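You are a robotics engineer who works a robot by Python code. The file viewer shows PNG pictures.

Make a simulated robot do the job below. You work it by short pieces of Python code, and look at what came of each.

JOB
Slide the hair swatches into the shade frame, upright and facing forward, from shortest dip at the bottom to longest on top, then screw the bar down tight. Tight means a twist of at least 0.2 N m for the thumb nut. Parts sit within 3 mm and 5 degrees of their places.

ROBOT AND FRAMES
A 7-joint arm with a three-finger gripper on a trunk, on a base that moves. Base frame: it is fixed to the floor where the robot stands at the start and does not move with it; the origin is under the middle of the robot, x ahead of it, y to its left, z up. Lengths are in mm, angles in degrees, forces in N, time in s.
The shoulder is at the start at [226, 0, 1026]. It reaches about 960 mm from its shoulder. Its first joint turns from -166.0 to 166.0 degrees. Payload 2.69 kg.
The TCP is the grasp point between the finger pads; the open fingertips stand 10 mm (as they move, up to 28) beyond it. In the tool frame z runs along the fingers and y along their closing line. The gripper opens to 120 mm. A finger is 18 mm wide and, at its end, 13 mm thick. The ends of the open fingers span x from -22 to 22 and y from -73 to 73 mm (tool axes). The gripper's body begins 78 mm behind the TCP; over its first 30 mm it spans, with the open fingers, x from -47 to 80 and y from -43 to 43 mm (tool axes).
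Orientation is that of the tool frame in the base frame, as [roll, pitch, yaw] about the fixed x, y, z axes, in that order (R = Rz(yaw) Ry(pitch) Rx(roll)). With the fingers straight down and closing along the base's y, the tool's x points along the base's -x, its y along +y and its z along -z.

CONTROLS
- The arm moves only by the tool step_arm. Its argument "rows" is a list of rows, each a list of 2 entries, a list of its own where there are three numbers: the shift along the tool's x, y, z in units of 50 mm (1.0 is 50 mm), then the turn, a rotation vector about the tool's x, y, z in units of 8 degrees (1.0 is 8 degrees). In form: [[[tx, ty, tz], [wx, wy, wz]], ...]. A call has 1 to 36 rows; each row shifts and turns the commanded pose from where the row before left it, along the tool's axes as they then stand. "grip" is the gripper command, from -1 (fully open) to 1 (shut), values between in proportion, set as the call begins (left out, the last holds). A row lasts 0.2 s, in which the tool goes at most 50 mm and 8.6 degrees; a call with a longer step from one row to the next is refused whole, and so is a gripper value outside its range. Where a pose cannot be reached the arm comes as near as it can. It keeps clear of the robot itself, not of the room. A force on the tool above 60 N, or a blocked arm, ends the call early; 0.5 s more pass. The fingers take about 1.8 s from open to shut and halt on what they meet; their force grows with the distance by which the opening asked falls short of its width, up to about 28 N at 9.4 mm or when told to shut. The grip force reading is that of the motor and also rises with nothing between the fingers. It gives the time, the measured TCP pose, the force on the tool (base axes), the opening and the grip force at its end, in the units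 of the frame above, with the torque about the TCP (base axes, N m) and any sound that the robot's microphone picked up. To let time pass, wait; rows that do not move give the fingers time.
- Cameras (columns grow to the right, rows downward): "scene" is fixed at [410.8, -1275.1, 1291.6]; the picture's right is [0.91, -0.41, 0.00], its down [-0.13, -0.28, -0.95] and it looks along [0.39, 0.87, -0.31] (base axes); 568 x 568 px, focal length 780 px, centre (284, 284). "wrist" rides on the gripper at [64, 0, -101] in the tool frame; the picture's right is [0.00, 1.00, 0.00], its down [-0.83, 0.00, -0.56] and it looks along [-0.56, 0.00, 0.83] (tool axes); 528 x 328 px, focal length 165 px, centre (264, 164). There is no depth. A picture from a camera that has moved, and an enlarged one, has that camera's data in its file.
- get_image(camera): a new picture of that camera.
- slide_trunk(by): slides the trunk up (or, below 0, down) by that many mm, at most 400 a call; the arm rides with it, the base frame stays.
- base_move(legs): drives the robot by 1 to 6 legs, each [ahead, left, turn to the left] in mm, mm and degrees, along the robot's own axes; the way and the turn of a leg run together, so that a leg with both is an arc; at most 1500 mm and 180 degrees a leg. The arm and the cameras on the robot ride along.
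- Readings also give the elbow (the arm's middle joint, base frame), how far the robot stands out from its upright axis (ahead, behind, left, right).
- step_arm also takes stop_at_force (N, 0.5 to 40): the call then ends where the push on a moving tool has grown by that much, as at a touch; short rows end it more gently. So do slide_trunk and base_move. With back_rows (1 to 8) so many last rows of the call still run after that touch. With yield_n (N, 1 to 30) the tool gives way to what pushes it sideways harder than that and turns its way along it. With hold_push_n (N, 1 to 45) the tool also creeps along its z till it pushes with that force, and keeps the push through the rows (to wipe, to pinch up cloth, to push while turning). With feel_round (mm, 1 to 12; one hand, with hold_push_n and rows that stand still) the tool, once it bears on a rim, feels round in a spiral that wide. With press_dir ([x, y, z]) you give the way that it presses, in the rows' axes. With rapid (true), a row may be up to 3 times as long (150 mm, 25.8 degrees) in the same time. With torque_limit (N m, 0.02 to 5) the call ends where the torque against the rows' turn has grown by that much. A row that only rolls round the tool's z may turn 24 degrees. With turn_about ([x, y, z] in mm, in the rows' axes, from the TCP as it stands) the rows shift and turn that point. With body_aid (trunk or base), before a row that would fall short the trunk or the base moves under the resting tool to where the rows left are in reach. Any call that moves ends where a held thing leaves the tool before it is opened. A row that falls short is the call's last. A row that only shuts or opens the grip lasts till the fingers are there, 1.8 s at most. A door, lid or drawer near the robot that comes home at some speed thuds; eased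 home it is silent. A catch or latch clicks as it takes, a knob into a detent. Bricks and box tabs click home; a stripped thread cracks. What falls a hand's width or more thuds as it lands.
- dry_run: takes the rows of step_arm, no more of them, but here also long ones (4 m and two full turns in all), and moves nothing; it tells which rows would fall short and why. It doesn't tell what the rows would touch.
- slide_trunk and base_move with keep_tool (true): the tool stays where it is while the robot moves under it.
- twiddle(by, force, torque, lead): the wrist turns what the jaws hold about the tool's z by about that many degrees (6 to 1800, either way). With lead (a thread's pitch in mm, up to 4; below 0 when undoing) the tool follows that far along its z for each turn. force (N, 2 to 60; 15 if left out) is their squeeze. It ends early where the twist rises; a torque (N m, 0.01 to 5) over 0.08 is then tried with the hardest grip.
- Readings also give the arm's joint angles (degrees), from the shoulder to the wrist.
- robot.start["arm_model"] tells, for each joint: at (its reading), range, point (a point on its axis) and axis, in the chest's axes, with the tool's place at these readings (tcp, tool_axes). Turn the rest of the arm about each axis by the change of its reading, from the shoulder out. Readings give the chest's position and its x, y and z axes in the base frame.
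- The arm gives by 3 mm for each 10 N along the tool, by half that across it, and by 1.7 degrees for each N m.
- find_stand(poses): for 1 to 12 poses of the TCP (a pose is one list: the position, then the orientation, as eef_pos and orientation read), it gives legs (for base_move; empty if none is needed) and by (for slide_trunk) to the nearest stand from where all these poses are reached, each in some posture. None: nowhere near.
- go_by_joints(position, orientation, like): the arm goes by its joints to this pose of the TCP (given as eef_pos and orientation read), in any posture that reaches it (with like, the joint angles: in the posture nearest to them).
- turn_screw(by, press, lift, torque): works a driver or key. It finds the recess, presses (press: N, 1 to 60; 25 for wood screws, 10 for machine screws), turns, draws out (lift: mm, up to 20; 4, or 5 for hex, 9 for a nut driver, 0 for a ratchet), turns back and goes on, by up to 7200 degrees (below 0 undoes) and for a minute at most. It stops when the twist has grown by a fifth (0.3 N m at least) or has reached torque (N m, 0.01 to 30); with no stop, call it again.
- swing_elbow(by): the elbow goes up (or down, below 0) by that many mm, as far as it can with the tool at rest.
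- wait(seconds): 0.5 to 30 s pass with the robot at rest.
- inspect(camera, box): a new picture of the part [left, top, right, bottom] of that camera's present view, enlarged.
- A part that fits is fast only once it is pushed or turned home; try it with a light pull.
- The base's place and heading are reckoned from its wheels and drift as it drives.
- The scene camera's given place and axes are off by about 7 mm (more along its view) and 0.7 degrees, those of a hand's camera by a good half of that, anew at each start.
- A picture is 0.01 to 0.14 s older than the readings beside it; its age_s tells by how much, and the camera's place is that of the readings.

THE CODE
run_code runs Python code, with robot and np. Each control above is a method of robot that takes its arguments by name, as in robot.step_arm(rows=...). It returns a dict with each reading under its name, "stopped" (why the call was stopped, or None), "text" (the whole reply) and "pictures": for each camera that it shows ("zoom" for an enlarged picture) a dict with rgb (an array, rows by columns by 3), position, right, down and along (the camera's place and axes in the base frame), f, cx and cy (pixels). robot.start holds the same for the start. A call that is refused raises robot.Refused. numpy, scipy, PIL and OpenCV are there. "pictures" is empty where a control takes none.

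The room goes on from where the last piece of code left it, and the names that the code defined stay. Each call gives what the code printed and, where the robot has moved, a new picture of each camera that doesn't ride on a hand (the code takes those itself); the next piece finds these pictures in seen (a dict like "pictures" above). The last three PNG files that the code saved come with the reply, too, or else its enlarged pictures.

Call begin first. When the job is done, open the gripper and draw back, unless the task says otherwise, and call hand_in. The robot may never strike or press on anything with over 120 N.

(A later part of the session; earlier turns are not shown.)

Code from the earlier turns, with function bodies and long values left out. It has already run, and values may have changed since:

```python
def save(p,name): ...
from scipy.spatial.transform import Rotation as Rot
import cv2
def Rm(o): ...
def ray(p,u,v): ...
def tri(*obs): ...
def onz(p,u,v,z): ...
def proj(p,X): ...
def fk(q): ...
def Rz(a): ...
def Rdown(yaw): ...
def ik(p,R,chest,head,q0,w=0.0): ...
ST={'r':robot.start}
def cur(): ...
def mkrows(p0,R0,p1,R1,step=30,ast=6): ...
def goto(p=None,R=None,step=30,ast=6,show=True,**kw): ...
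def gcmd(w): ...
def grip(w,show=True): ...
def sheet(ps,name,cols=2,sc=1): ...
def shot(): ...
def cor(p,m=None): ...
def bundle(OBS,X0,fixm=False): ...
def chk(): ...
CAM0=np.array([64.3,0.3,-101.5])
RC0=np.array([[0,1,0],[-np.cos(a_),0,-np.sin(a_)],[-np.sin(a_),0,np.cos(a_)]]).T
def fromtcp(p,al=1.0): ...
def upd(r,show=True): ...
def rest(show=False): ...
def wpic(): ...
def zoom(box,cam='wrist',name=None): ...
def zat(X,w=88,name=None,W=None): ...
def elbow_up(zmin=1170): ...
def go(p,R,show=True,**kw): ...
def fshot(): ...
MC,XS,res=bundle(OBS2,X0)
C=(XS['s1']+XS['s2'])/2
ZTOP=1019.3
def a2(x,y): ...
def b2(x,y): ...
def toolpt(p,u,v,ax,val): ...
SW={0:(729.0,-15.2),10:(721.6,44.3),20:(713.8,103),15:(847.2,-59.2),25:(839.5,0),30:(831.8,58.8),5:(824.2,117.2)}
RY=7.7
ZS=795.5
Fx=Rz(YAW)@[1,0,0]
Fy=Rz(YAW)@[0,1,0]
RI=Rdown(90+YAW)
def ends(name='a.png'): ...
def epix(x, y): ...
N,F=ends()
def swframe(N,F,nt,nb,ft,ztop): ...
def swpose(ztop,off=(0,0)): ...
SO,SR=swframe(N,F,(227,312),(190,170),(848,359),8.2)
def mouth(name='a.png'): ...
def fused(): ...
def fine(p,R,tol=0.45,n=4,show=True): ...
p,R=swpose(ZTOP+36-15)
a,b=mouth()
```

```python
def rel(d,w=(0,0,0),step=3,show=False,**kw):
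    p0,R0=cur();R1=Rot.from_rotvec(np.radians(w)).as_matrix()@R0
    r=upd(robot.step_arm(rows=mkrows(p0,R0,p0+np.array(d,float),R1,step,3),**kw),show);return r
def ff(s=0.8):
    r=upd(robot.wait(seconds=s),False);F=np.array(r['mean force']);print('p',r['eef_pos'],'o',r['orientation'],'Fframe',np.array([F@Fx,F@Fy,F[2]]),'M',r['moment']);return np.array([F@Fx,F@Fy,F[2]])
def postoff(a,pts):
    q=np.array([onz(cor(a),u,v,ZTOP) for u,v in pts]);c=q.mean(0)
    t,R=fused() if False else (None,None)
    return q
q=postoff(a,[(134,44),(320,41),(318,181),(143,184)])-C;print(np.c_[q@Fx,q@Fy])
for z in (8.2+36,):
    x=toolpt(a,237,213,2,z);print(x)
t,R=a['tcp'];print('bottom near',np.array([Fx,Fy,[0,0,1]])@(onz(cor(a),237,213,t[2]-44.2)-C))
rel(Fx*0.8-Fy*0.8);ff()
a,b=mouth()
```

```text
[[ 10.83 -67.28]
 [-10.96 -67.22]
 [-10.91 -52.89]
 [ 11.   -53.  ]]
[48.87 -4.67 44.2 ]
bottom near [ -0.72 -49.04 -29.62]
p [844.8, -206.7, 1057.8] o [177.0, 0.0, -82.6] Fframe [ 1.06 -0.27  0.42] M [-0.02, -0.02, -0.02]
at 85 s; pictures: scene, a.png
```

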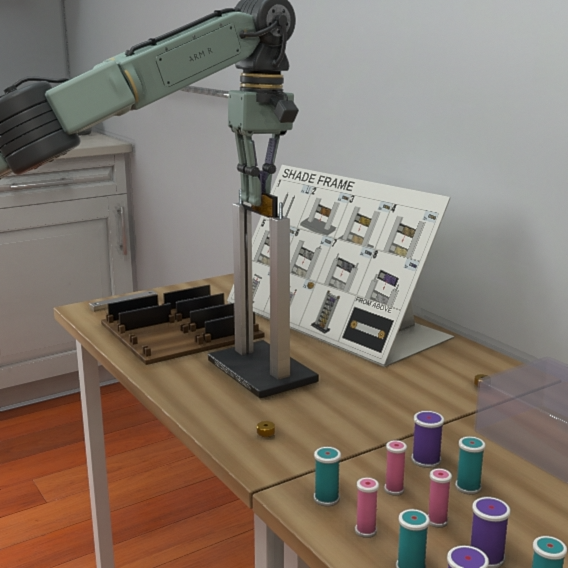

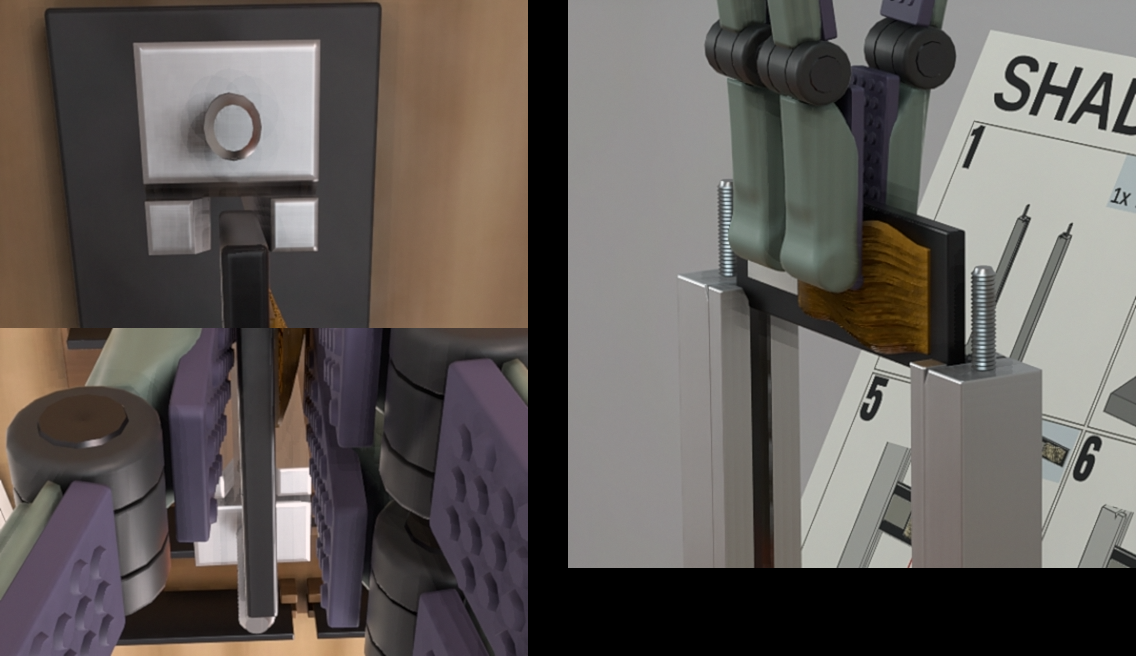

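```python
def descend(zgoal,stage=15):
    for i in range(20):
        p,R=cur();dz=zgoal-p[2]
        if dz>-0.8: break
        r=rel([0,0,max(dz,-stage)],step=3,stop_at_force=3.5)
        F=ff()
        if F[2]>2.5: print('resists');return False
        c=np.where(np.abs(F[:2])>0.5,np.clip(0.7*F[:2],-1.5,1.5),0)
        if c.any(): rel(Fx*c[0]+Fy*c[1])
    return True
rel(Fx*1.0-Fy*0.5);ff()
descend(1010)
a,b=mouth()
s=zoom([195,100,325,270],'scene',name='b.png')
```

```text
p [844.5, -206.4, 1059.1] o [177.0, 0.0, -82.6] Fframe [1.57 0.52 0.37] M [0.04, -0.05, -0.05]
p [846.2, -206.9, 1044.1] o [176.9, 0.1, -82.5] Fframe [-0.6  -0.15 -0.17] M [-0.01, -0.03, -0.01]
p [846.6, -206.8, 1030.7] o [176.9, 0.1, -82.5] Fframe [-0.21  0.09 -0.24] M [-0.01, 0.01, 0.03]
p [846.3, -207.5, 1014.8] o [176.9, 0.0, -82.6] Fframe [ 0.58 -0.14  0.01] M [0.04, -0.03, -0.05]
p [845.3, -206.7, 1010.9] o [176.9, 0.0, -82.6] Fframe [ 0.03  0.14 -0.06] M [-0.04, -0.01, -0.02]
p [844.8, -207.0, 1008.4] o [177.2, 0.0, -82.5] Fframe [ 2.22 -0.17  0.13] M [-0.02, -0.11, -0.06]
at 98 s; pictures: scene, a.png, b.png
```

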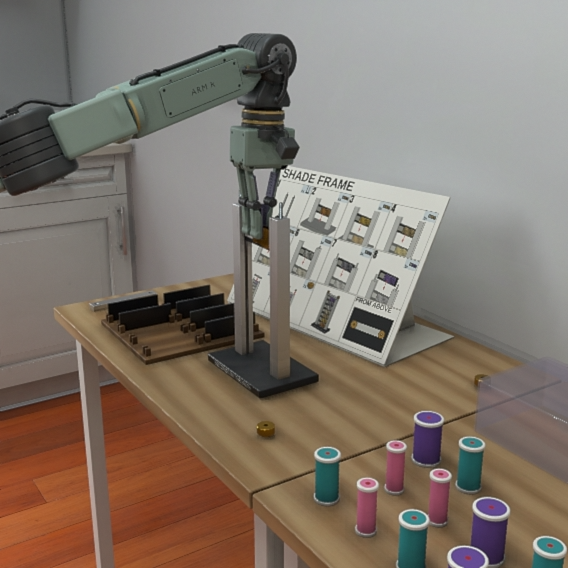

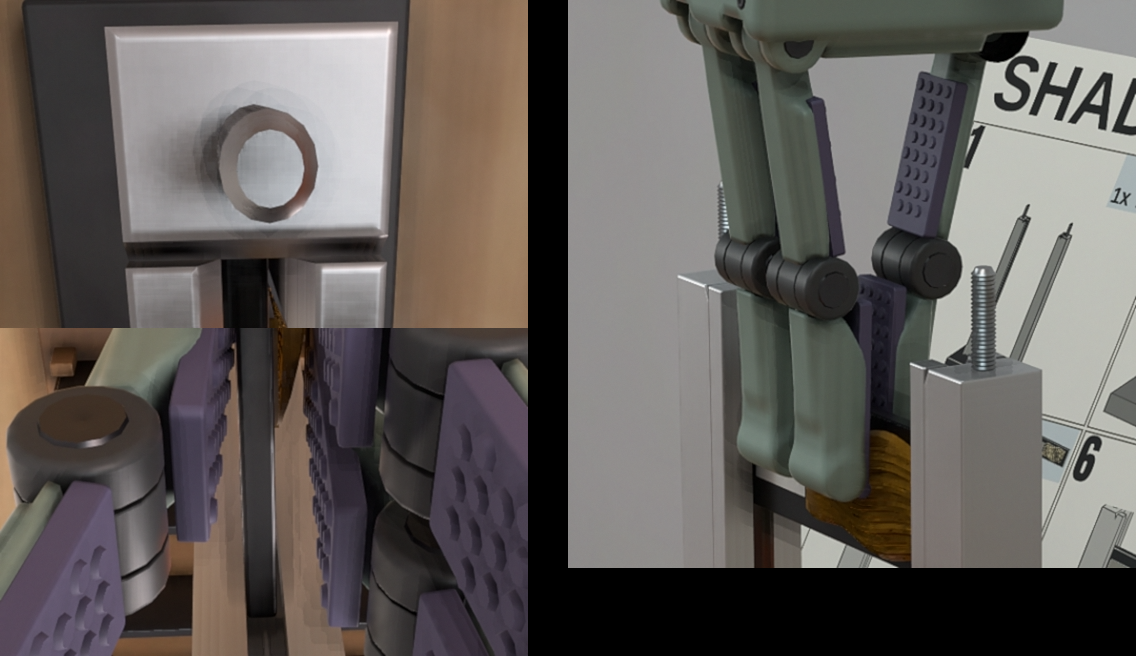

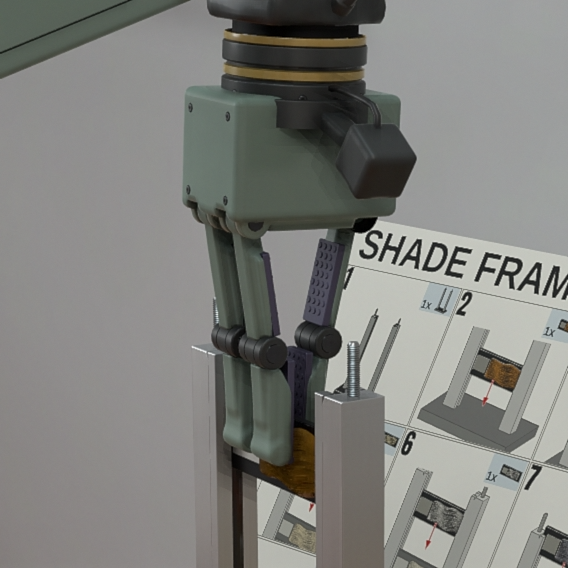

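```python
descend(960,stage=17)
s0=zoom([195,150,325,320],'scene')
ff()
grip(24);rest(True)
s=zoom([190,280,330,410],'scene')
sheet([s0,s],'a.png',2)
```

```text
["stopped in row 3: the force on the tool changed by as much as was asked; the commanded pose now lies on the row's line, as far along as the tool got"]
p [846.0, -206.9, 1005.4] o [176.8, 0.1, -82.6] Fframe [-3.48  1.35 -0.72] M [0.02, 0.02, -0.05]
p [846.1, -206.5, 987.4] o [176.9, 0.0, -82.5] Fframe [-0.17 -0.31 -0.38] M [-0.01, 0.02, -0.07]
p [845.4, -207.1, 969.9] o [176.9, 0.0, -82.5] Fframe [0.62 0.08 0.05] M [0.02, -0.01, -0.03]
p [846.5, -206.8, 961.0] o [177.0, 0.0, -82.5] Fframe [ 0.01 -0.06 -0.41] M [-0.03, 0.02, 0.0]
p [844.9, -206.8, 959.7] o [177.0, 0.0, -82.5] Fframe [-0.23  0.01 -0.24] M [0.04, -0.01, 0.01]
p [844.9, -206.8, 959.7] o [177.0, 0.0, -82.5] Fframe [-0.23  0.45 -0.16] M [-0.01, 0.01, -0.01]
t 110.5 p [844.9, -206.8, 959.7] o [177.0, 0.0, -82.5] F [0.0, 0.3, 0.4] M [0.01, 0.0, 0.0] w 24.1 ff 0.0 el [506.5, -267.0, 1129.0] stop None
    ['mean force: [0.04, -0.09, -0.09]']
t 111.0 p [844.9, -206.8, 959.7] o [177.0, 0.0, -82.5] F [-0.2, -0.2, -0.3] M [0.03, 0.0, 0.02] w 24.1 ff 0.0 el [506.5, -267.0, 1129.0] stop None
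    ['mean force: [0.1, -0.11, 0.0]']
at 111 s; pictures: scene, a.png
```

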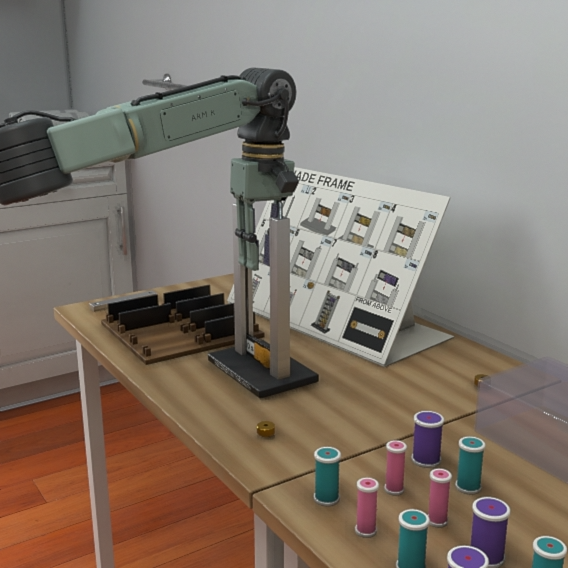

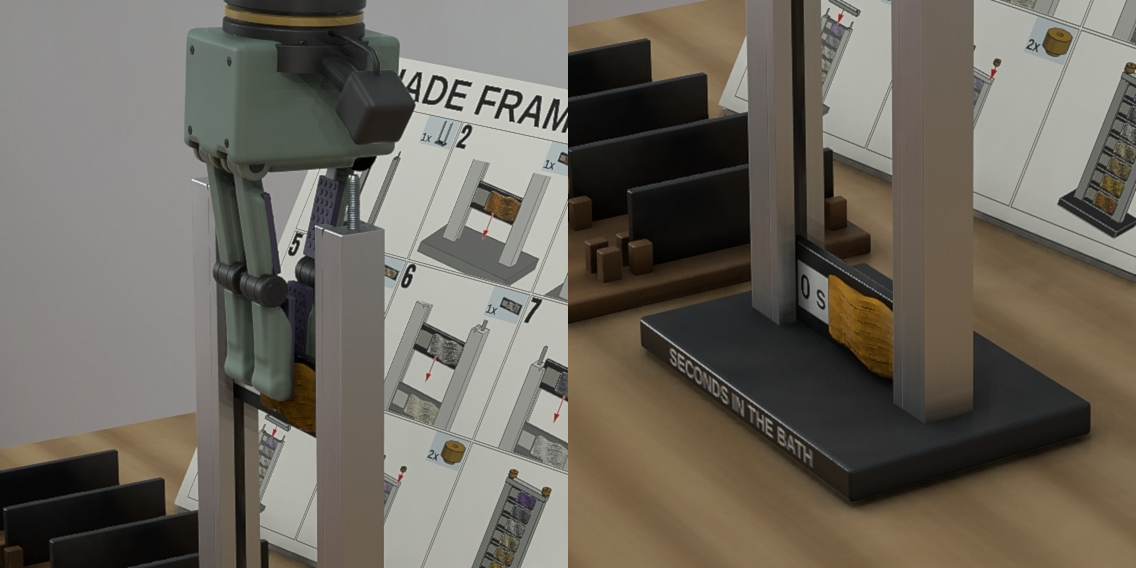

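```python
def leave():
    p,R=cur();goto([p[0],p[1],1090],R,step=20,show=False);elbow_up(1175)
def hover(n):
    goto([780,-40,1090],Rdown(50),show=False)
    c=np.r_[SW[n],0]+Rz(RY)@[0,2.8,0]
    goto([c[0]-(40 if c[0]>800 else 0),max(c[1],0),1020],Rdown(RY),show=False);elbow_up(1175)
    goto([c[0],c[1],900],Rdown(RY),show=False);elbow_up(1150)
    go([c[0],c[1],838],Rdown(RY))
    W=wpic();Z=zoom([204,40,324,115]);Z2=zoom([204,140,324,215])
    e=[np.r_[SW[n],ZS]+Rz(RY)@[s,0,0] for s in (-49.4,49.4)]
    ims=[]
    for z,x in zip((Z,Z2),e):
        im=(255*(z['rgb']/255.)**0.7).astype(np.uint8);u,v=proj(cor(z),x);print('expected',u,v)
        cv2.drawMarker(im,(int(round(u)),int(round(v))),(0,255,0),cv2.MARKER_CROSS,10,1);ims.append(im)
    sheet(ims+[W],'a.png',2);return Z,Z2
leave()
Z,Z2=hover(5)
```

```text
t 122.0 p [821.0, 119.2, 838.7] o [179.9, -0.1, -172.4] F [0.2, -0.3, -0.7] M [-0.01, -0.03, -0.02] w 24.1 ff 0.2 el [626.5, -180.6, 1124.7] stop None
    ['mean force: [0.22, -0.29, -0.22]']
expected 253.6524274664361 170.3577907578403
expected 257.2547780988866 167.20174813700697
at 122 s; pictures: scene, a.png
```

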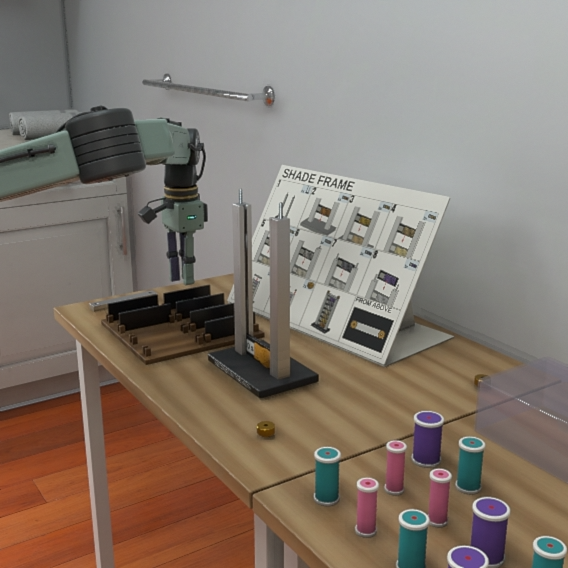

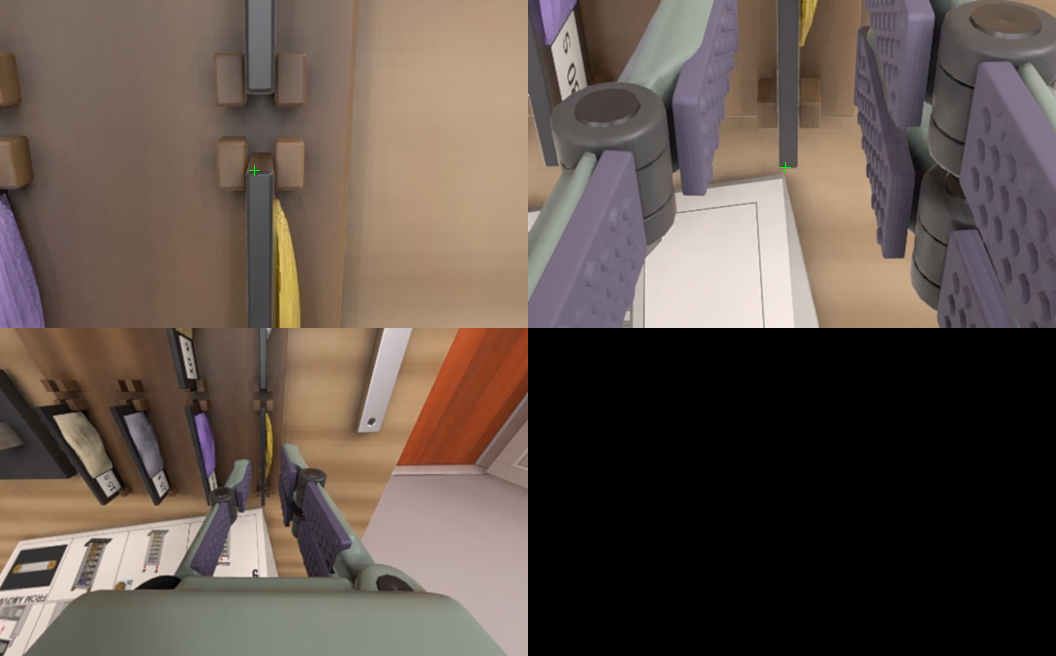

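```python
def go(p,R,show=True,tol=0.9,n=3,**kw):
    p=np.array(p,float)
    r=goto(p,R,show=False,**kw)
    if r['stopped']: return upd(r)
    es=[]
    for i in range(n+1):
        rest();p0,R0=cur();e=p-p0;rv=Rot.from_matrix(R@R0.T).as_rotvec();es.append(e.round(1).tolist())
        if (np.linalg.norm(e)<tol and np.degrees(np.linalg.norm(rv))<0.45) or i==n: break
        g=0.9 if np.linalg.norm(e)>3 else 0.6
        rel(e*g,np.degrees(rv)*g)
    if show: print('go',es,ST['r']['orientation'],'el',ST['r']['elbow'],'F',ST['r']['mean force'])
    return ST['r']
def pick(n,dy=0):
    c=np.r_[SW[n],803.5]+Rz(RY)@[0,2.8+dy,0]
    go(c,Rdown(RY),step=8)
    grip(0);rest(True)
    zg=cur()[0][2]-ZS
    r=rel([0,0,25],step=4,show=True)
    p,R=cur()
    goto([p[0]-(30 if p[0]>800 else 0),max(p[1],0),1000],Rdown(RY),show=False);elbow_up(1175)
    goto([750,-60,1095],Rdown(50),show=False);elbow_up(1175)
    go(C*[1,1,0]-Fx*50+[0,0,1088],RI,n=1);print('w',ST['r']['grip_width'],'zg',zg)
    return zg
zg=pick(5,0.7)
N,F=ends()
```

```text
go [[-1.8, -0.6, -0.8], [-0.1, -0.0, 2.7], [-1.1, -0.5, -0.9], [0.2, 0.9, -1.3]] [-179.9, 0.1, -172.0] el [634.7, -181.5, 1109.2] F [0.0, 0.39, -0.21]
t 128.0 p [823.5, 119.8, 804.8] o [-179.9, 0.1, -172.2] F [-0.7, 0.7, 0.3] M [0.01, 0.01, -0.04] w 11.4 ff 27.8 el [634.7, -181.5, 1109.2] stop None
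    ['mean force: [-0.27, 0.07, -0.24]']
t 128.5 p [823.5, 119.8, 804.8] o [-179.9, 0.1, -172.2] F [0.0, 0.5, -0.1] M [0.02, 0.01, -0.11] w 11.4 ff 28.1 el [634.7, -181.5, 1109.2] stop None
    ['mean force: [-0.02, 0.48, 0.13]']
t 130.5 p [824.0, 120.5, 829.0] o [180.0, 0.1, -172.1] F [0.1, -1.1, 0.0] M [0.01, 0.0, -0.01] w 11.4 ff 27.8 el [630.8, -179.6, 1120.2] stop None
go [[-1.2, 2.4, -0.5], [1.2, 0.7, 1.1]] [180.0, -0.1, -81.5] el [474.6, -264.1, 1171.7] F [0.27, 0.24, -0.39]
w 11.4 zg 9.299999999999955
at 139 s; pictures: scene, a.png
```

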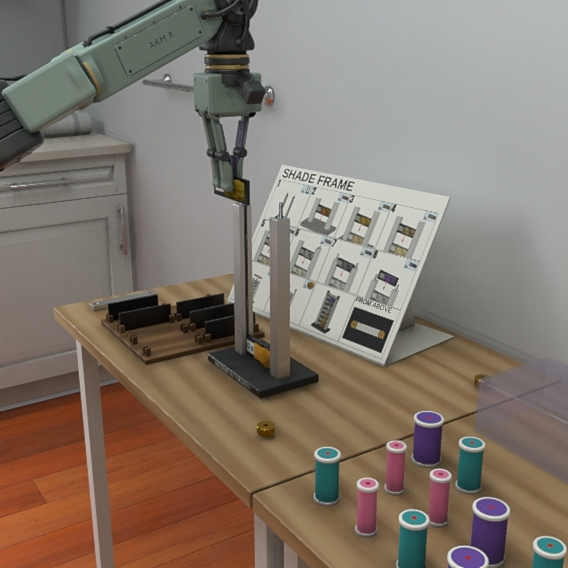

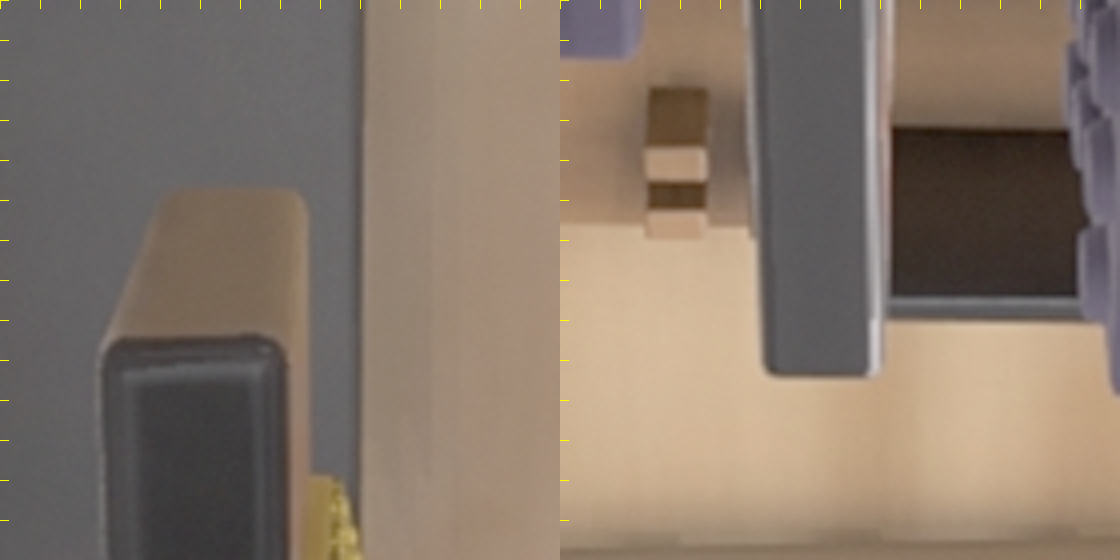

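```python
def postseg(a):
    # outline of the right post's top block, as seen from above
    g=cv2.cvtColor(a['rgb'],cv2.COLOR_RGB2HSV)
    u,v=proj(cor(a),np.r_[C[:2],ZTOP]-Fy*59.4)
    m=((g[...,2]>115)&(g[...,1]<60)).astype(np.uint8)
    m=cv2.morphologyEx(m,cv2.MORPH_OPEN,np.ones((3,3),np.uint8))
    n,lab,st,ce=cv2.connectedComponentsWithStats(m)
    best=max(range(1,n),key=lambda i:st[i,4]-50*np.hypot(*(ce[i]-[u,v])))
    ys,xs=np.nonzero(lab==best);h=cv2.convexHull(np.c_[xs,ys])[:,0]
    q=np.array([onz(cor(a),x+.5,y+.5,ZTOP) for x,y in h])-C;q=np.c_[q@Fx,q@Fy]
    (cx,cy),(w,hh),an=cv2.minAreaRect(q.astype(np.float32))
    return np.array([cx,cy+59.4]),(w,hh,an)
def swerr(a):
    # where the swatch's bottom middle is, relative to the frame (camera-relative)
    off,sz=postseg(a);t,R=a['tcp']
    Rc=np.array([a['right'],a['down'],a['along']]).T;R=Rc@RC0.T;t=a['position']-R@CAM0
    b=t+R@(SO+SR@[0,0,36])-C;Rs=R@SR
    e=np.array([b@Fx,b@Fy])-off;rv=np.degrees(Rot.from_matrix(Rs@RI.T).as_rotvec())
    print('swatch off',e,'gap',round(b[2]+C[2]-ZTOP,1),'rot',rv,'post',off,np.round(sz,1))
    return e,rv
def above():
    p,R=swpose(ZTOP+36+22,(0,-0.3))
    goto(p-Fx*50,R,show=False);go(p,R,step=15,n=1)
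    rel([0,0,-10]);rest()
    e,rv=swerr(zoom([220,40,308,95]))
    p0,_=cur();g=(p0[2]-SO[2]-36-ZTOP)
    rel(-Fx*e[0]*0.8-Fy*e[1]*0.8+[0,0,4-g],-0.7*rv);rest()
    a,b=mouth();return swerr(a)
SO,SR=swframe(N,F,(194,335),(236,188),(822,376),zg)
e,rv=above()
```

```text
near [48.41 -3.59  9.3 ] far [-50.39  -2.29   9.3 ] bottom [48.43 -3.26 45.3 ] len 98.80986620564893
rot [-0.52  0.   -0.75]
go [[1.0, -2.0, -0.0], [-0.6, -0.4, -0.4]] [-179.5, 0.4, -82.3] el [517.3, -244.7, 1171.9] F [-0.09, 0.05, -0.18]
swatch off [ 1.72 -0.08] gap 13.4 rot [0.25 0.08 0.05] post [-1.16 -0.88] [21.9 14.5  0. ]
swatch off [ 1.4  -1.22] gap 4.0 rot [-0.39 -0.15 -0.04] post [ 0.02 -0.97] [14.4 21.8 89.9]
at 146 s; pictures: scene, a.png
```

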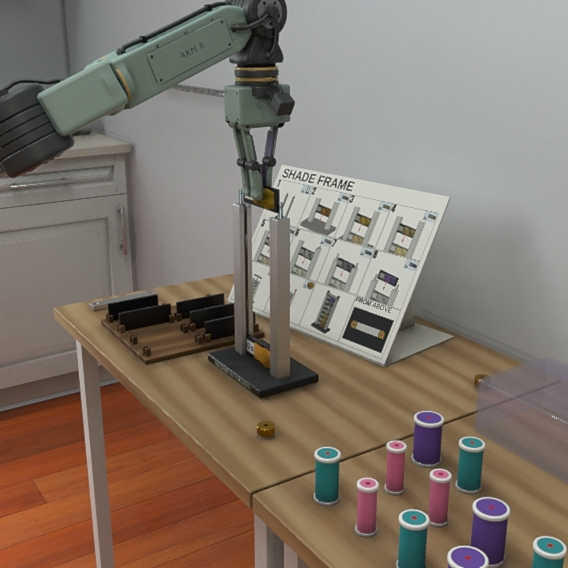

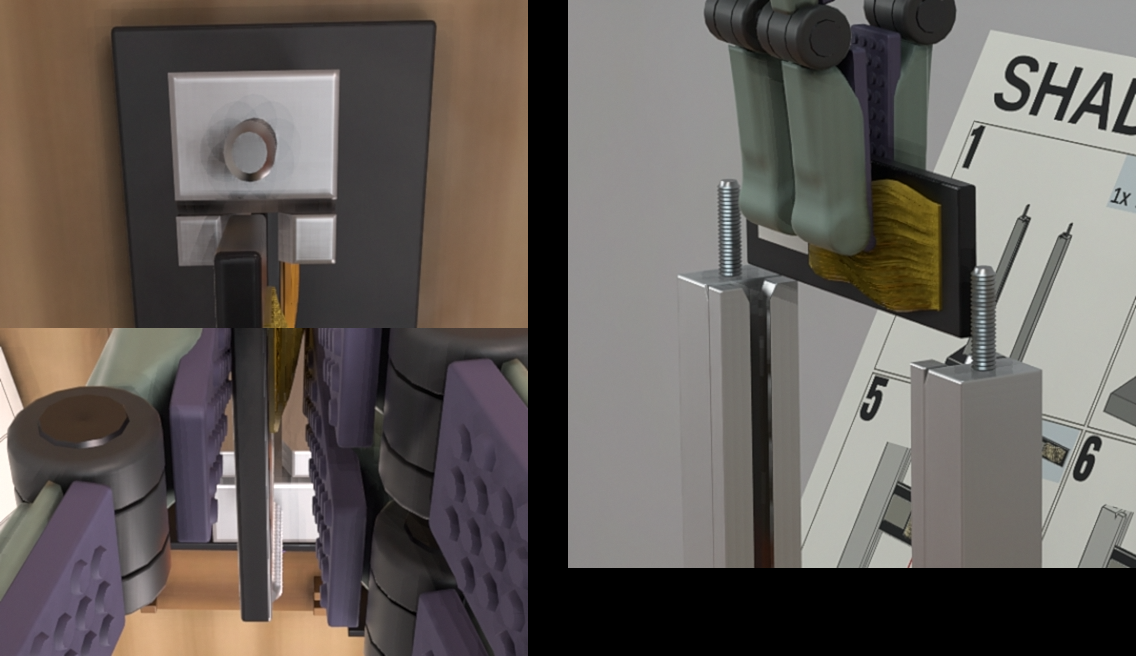

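```python
def descend(zgoal,stage=20):
    for i in range(20):
        p,R=cur();dz=zgoal-p[2]
        if dz>-2: break
        r=robot.step_arm(rows=mkrows(p,R,p+[0,0,max(dz,-stage)],R,3,3),stop_at_force=3.5);ST['r']=r
        if r['stopped']: print('  force stop')
        F=ff()
        if F[2]>2.5: print('resists');return False
        c=np.where(np.abs(F[:2])>0.9,np.clip(0.5*F[:2],-1.3,1.3),0)
        if c.any(): rel(Fx*c[0]+Fy*c[1])
    return True
def insert(e,zgoal):
    rel(-Fx*e[0]*0.7-Fy*e[1]*0.7+[0,0,-10],stop_at_force=3.5);F=ff()
    if F[2]>2.5: print('resists at mouth');mouth();return False
    c=np.where(np.abs(F[:2])>0.9,np.clip(0.5*F[:2],-1.3,1.3),0)
    if c.any(): rel(Fx*c[0]+Fy*c[1])
    if not descend(zgoal): mouth();return False
    return True
def release():
    s0=zoom([195,150,325,320],'scene')
    grip(24);rest()
    s=zoom([170,190,380,400],'scene')
    sheet([s0,s],'b.png',2)
if insert(e,961): release()
```

```text
p [845.1, -207.6, 1057.6] o [-179.3, -0.3, -82.4] Fframe [-0.21 -0.15 -0.37] M [-0.03, -0.01, 0.0]
p [843.6, -206.5, 1038.8] o [-179.2, -0.3, -82.5] Fframe [ 2.54 -0.39  0.23] M [-0.04, -0.09, -0.01]
p [844.6, -207.5, 1019.6] o [-179.3, -0.3, -82.5] Fframe [-0.13 -0.31 -0.07] M [0.01, -0.02, 0.03]
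  force stop
p [844.1, -206.5, 1000.8] o [-179.6, -0.4, -82.5] Fframe [-1.09 -1.55 -0.23] M [-0.01, 0.05, -0.01]
p [844.3, -208.1, 981.0] o [-179.2, -0.1, -82.4] Fframe [ 0.36  2.22 -0.29] M [0.15, 0.05, 0.02]
  force stop
p [845.1, -207.6, 975.3] o [-179.6, -0.3, -82.5] Fframe [-3.2   0.22 -0.07] M [-0.03, 0.07, -0.02]
p [845.2, -208.2, 960.5] o [-179.4, -0.1, -82.5] Fframe [-0.45  1.56 -0.19] M [0.09, 0.05, -0.04]
t 165.6 p [845.2, -208.3, 960.4] o [-179.4, -0.2, -82.5] F [0.8, -1.2, -0.7] M [-0.01, 0.01, -0.02] w 23.8 ff 0.1 el [497.4, -273.6, 1112.4] stop None
    ['mean force: [0.43, 0.88, -0.54]']
at 166 s; pictures: scene, b.png
```

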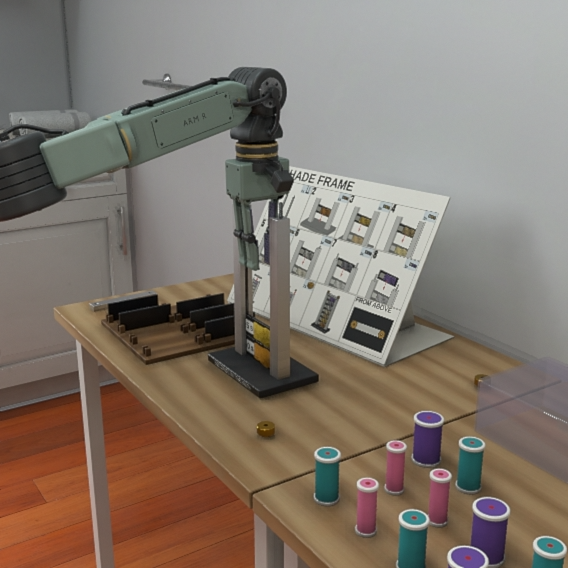

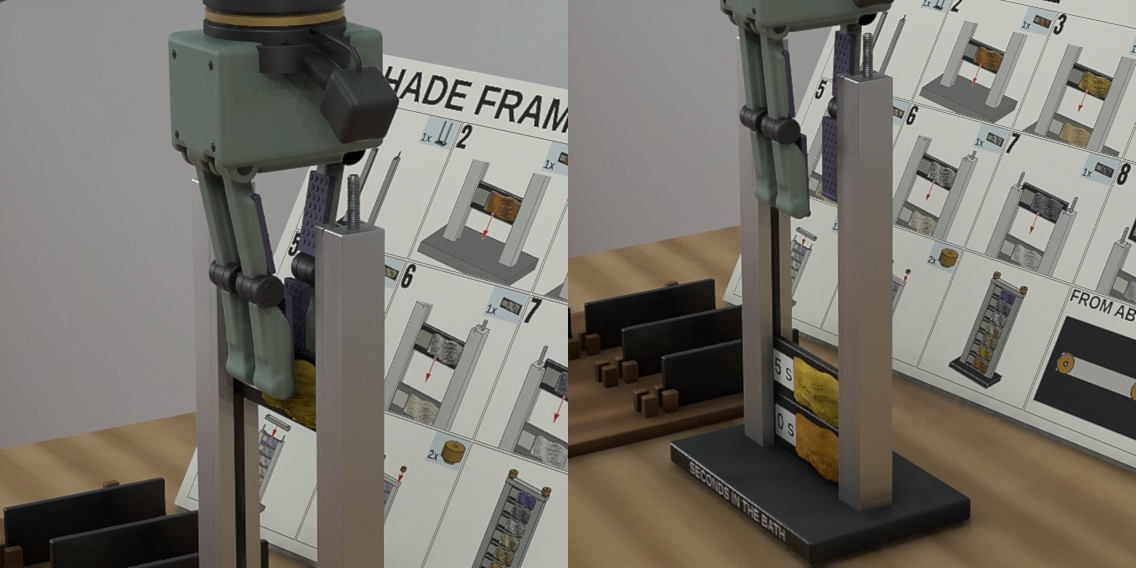

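```python
def pick(n,dy=0):
    c=np.r_[SW[n],803.5]+Rz(RY)@[0,2.8+dy,0]
    go(c,Rdown(RY),step=8,n=1,tol=1.5)
    grip(0);rest(True)
    zg=cur()[0][2]-ZS
    r=rel([0,0,25],step=4,show=True)
    p,R=cur()
    goto([p[0]-(40 if p[0]>800 else 0),max(p[1],0),1000],Rdown(RY),show=False);elbow_up(1175)
    goto([750,-60,1095],Rdown(50),show=False);elbow_up(1175)
    go(C*[1,1,0]-Fx*50+[0,0,1088],RI,n=0);print('w',ST['r']['grip_width'],'zg',zg)
    return zg
C=C-Fy*0.6
leave()
Z,Z2=hover(10)
zg=pick(10)
N,F=ends('b.png')
```

```text
go [[-0.2, -0.6, 0.4]] [179.7, 0.1, -172.5] el [530.0, -257.6, 1121.5] F [-0.47, 0.14, 0.2]
expected 248.62209986245279 152.4518162135377
expected 253.92137878072572 159.4715632308431
go [[1.8, 0.2, -0.5], [-0.6, 1.0, 0.4]] [-179.9, -0.3, -171.9] el [538.3, -257.2, 1103.3] F [-0.39, -0.19, 0.13]
t 180.6 p [721.8, 46.0, 803.1] o [-179.9, -0.3, -172.0] F [0.0, 0.8, 0.3] M [-0.02, 0.0, -0.08] w 11.2 ff 28.4 el [538.3, -257.2, 1103.3] stop None
    ['mean force: [0.02, 0.05, 0.1]']
t 181.1 p [721.8, 46.0, 803.1] o [-180.0, -0.3, -172.1] F [0.2, -0.4, -0.1] M [-0.01, -0.03, -0.13] w 11.2 ff 27.4 el [538.3, -257.2, 1103.3] stop None
    ['mean force: [0.15, -0.43, -0.22]']
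t 182.8 p [721.3, 45.9, 830.9] o [-179.8, -0.3, -171.9] F [0.2, 0.2, -0.5] M [0.05, -0.02, 0.0] w 11.2 ff 27.7 el [533.7, -257.3, 1112.7] stop None
go [[-1.4, -2.1, -1.2]] [180.0, -0.2, -81.5] el [478.1, -263.7, 1164.6] F [-0.09, 0.02, -0.39]
w 11.2 zg 7.600000000000023
at 190 s; pictures: scene, a.png, b.png
```

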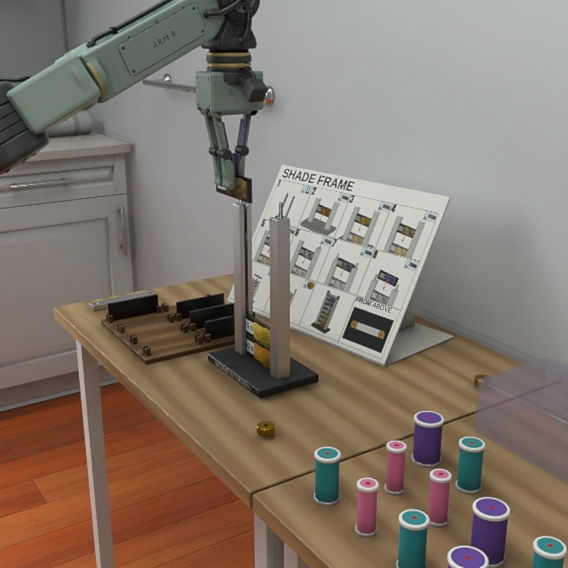

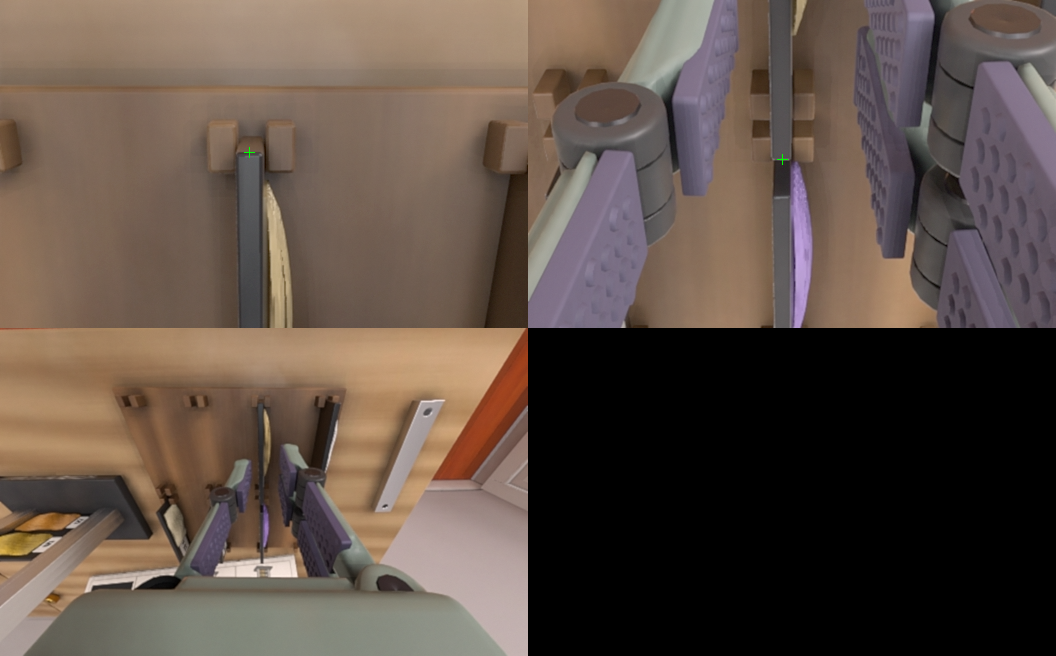

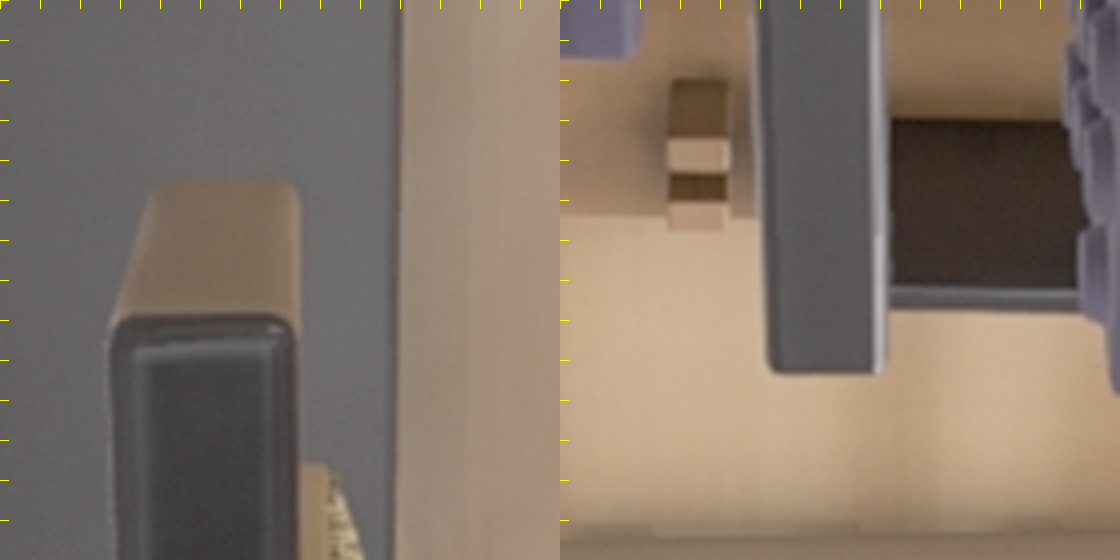

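```python
def place(zgoal):
    e,rv=above()
    for i in range(3):
        if np.abs(e).max()<1.6: break
        rel(-Fx*e[0]*0.6-Fy*e[1]*0.6,-0.5*rv);rest();a,b=mouth();e,rv=swerr(a)
    if np.abs(e).max()<2 and insert(e,zgoal): release();return True
SO,SR=swframe(N,F,(202,313),(226,180),(827,374),zg)
place(961)
```

```text
near [49.98 -3.39  7.6 ] far [-48.21  -2.     7.6 ] bottom [49.67 -3.61 43.6 ] len 98.20013107069575
rot [ 0.35 -0.   -0.81]
go [[-0.5, -2.0, 0.9], [-1.6, -1.7, 0.7]] [179.6, 0.1, -82.4] el [523.9, -244.3, 1164.1] F [0.27, -0.23, -0.08]
swatch off [ 0.5  -0.97] gap 11.7 rot [0.   0.06 0.09] post [ 0.49 -0.08] [21.9 14.5  0. ]
swatch off [0.76 1.27] gap 4.3 rot [0.02 0.09 0.08] post [ 0.88 -0.15] [14.5 22.  89.9]
p [844.4, -206.3, 1055.7] o [179.5, -0.1, -82.3] Fframe [-0.   -2.54  0.25] M [-0.1, -0.01, 0.0]
  force stop
p [843.3, -207.2, 1036.0] o [179.5, 0.1, -82.5] Fframe [ 0.51  0.02 -0.37] M [-0.01, -0.01, -0.03]
  force stop
p [844.1, -206.9, 1035.3] o [179.8, 0.0, -82.5] Fframe [ 3.43 -0.55  0.06] M [-0.04, -0.11, -0.07]
p [844.8, -207.1, 1014.8] o [179.6, 0.0, -82.5] Fframe [0.47 0.16 0.1 ] M [0.04, 0.01, -0.01]
p [844.0, -207.9, 995.5] o [179.6, 0.0, -82.5] Fframe [-0.2  -0.35 -0.29] M [0.01, -0.02, 0.0]
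p [846.1, -207.6, 975.7] o [179.6, 0.0, -82.5] Fframe [-0.01  0.55 -0.19] M [-0.03, 0.0, -0.01]
p [844.6, -206.9, 960.7] o [179.6, 0.0, -82.5] Fframe [ 0.38 -0.01 -0.48] M [0.02, -0.02, -0.05]
t 215.4 p [844.6, -206.9, 960.7] o [179.6, 0.0, -82.5] F [0.2, -0.6, -0.4] M [0.01, 0.04, 0.02] w 23.9 ff 0.1 el [495.7, -273.2, 1121.0] stop None
    ['mean force: [0.25, -0.04, -0.05]']
at 216 s; pictures: scene, a.png, b.png
```

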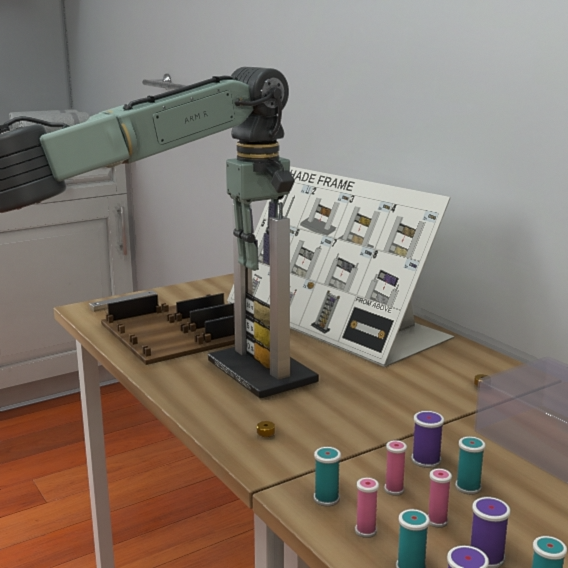

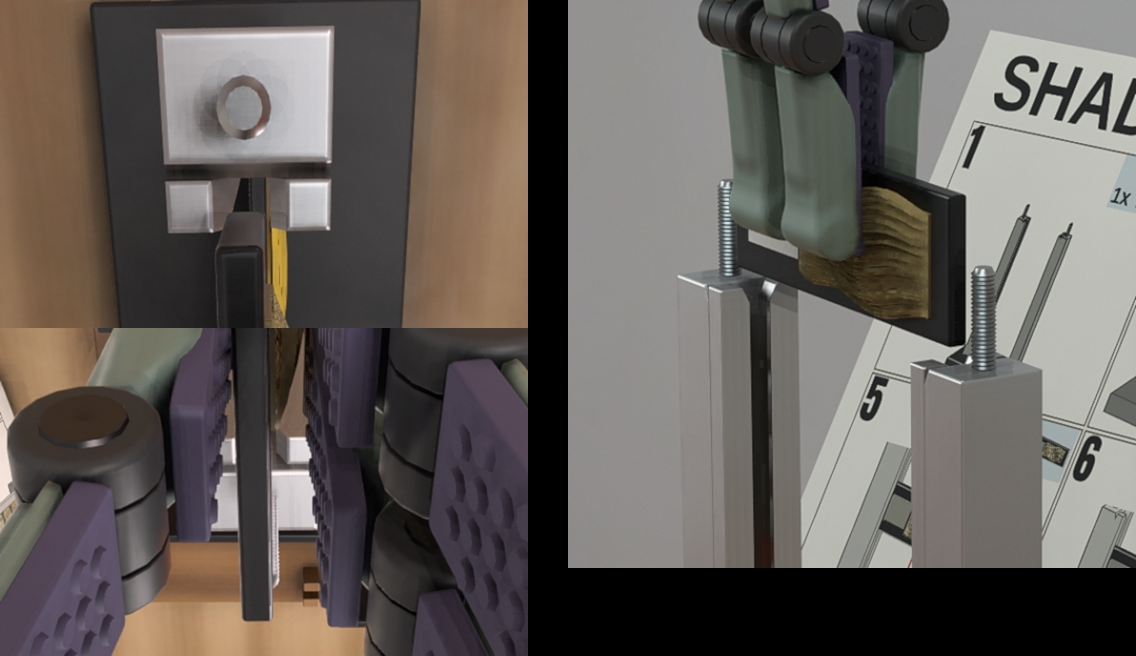

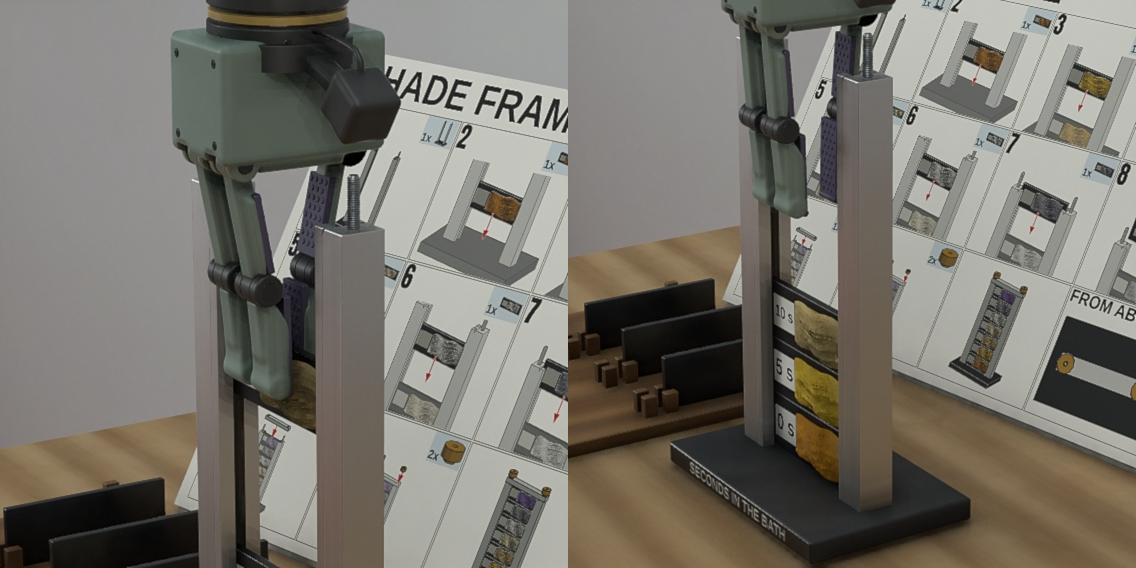

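```python
leave()
goto([780,-40,1090],Rdown(50),show=False)
goto([810,0,1000],Rdown(RY),show=False);elbow_up(1190)
c=np.r_[SW[15],0]+Rz(RY)@[0,2.8,0]
goto([c[0],c[1]+20,900],Rdown(RY),show=False)
r=upd(robot.swing_elbow(by=100));print(r['joint angles'])
def clear():
    r=ST['r'];q=np.array(r['joint angles']);a,b,pts=fk(q);Rc=np.array(r['chest axes']).T
    P=(Rc@pts.T).T+r['chest position'];e,w=P[3],P[5];d=(w-e)[:2];L=np.linalg.norm(d);d/=L
    s=XS['s1'][:2]-w[:2];al=s@d
    print('elbow',e,'wrist',w,'post along',round(al),'perp',round(d[0]*s[1]-d[1]*s[0]),'forearm z there',round(w[2]+(w[2]-e[2])*al/L))
clear()
s=zoom([100,40,300,240],'scene',name='a.png')
```

```text
t 225.2 p [846.5, -37.5, 901.7] o [-179.9, 0.2, -172.5] F [0.3, -0.5, -0.6] M [0.01, -0.02, -0.01] w 23.9 ff 0.2 el [538.0, -210.1, 1216.8] stop None
[63.6, 122.9, -99.6, 104.3, 120.5, -74.2, 26.1]
elbow [ 535.46 -206.63 1216.93] wrist [ 844.99  -37.39 1137.16] post along -59 perp -94 forearm z there 1150
at 225 s; pictures: scene, a.png
```

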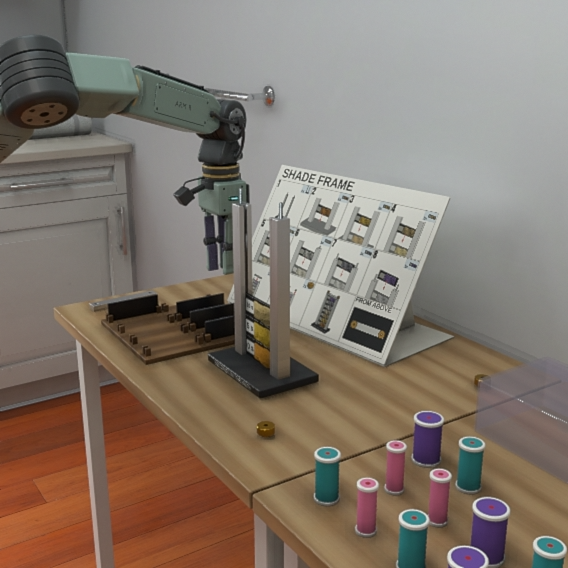

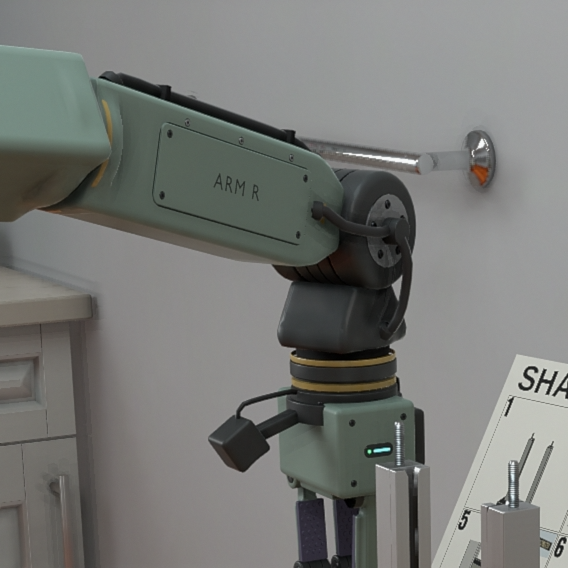

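```python
R15=Rot.from_rotvec(np.radians(-2)*(Rz(RY)@[1,0,0])).as_matrix()@Rdown(RY)
go([c[0],c[1]+2,860],R15,step=15,n=0);upd(robot.swing_elbow(by=60),False);clear()
go([c[0],c[1]+1.5,838],R15,step=8,n=1);clear()
W=wpic();Z=zoom([204,40,324,115]);Z2=zoom([204,140,324,215])
def mark(n,Z,Z2,W):
    e=[np.r_[SW[n],ZS]+Rz(RY)@[s,0,0] for s in (-49.4,49.4)];ims=[]
    for z,x in zip((Z,Z2),e):
        im=(255*(z['rgb']/255.)**0.7).astype(np.uint8);u,v=proj(cor(z),x)
        cv2.drawMarker(im,(int(round(u)),int(round(v))),(0,255,0),cv2.MARKER_CROSS,10,1);ims.append(im)
    sheet(ims+[W],'a.png',2)
mark(15,Z,Z2,W)
s=zoom([120,80,300,260],'scene',name='b.png')
```

```text
go [[0.3, 2.3, 0.2]] [-178.2, 0.2, -172.1] el [543.3, -233.8, 1171.0] F [-0.21, -0.15, -0.36]
elbow [ 540.7  -202.84 1217.25] wrist [ 844.38  -49.61 1094.29] post along -50 perp -85 forearm z there 1112
go [[-1.4, 0.5, -1.8], [-0.5, 0.9, 0.9]] [-178.0, -0.1, -172.3] el [548.8, -222.7, 1185.0] F [0.05, -0.11, 0.08]
elbow [ 549.13 -220.88 1182.57] wrist [ 846.46  -46.65 1072.78] post along -58 perp -84 forearm z there 1091
at 230 s; pictures: scene, a.png, b.png
```

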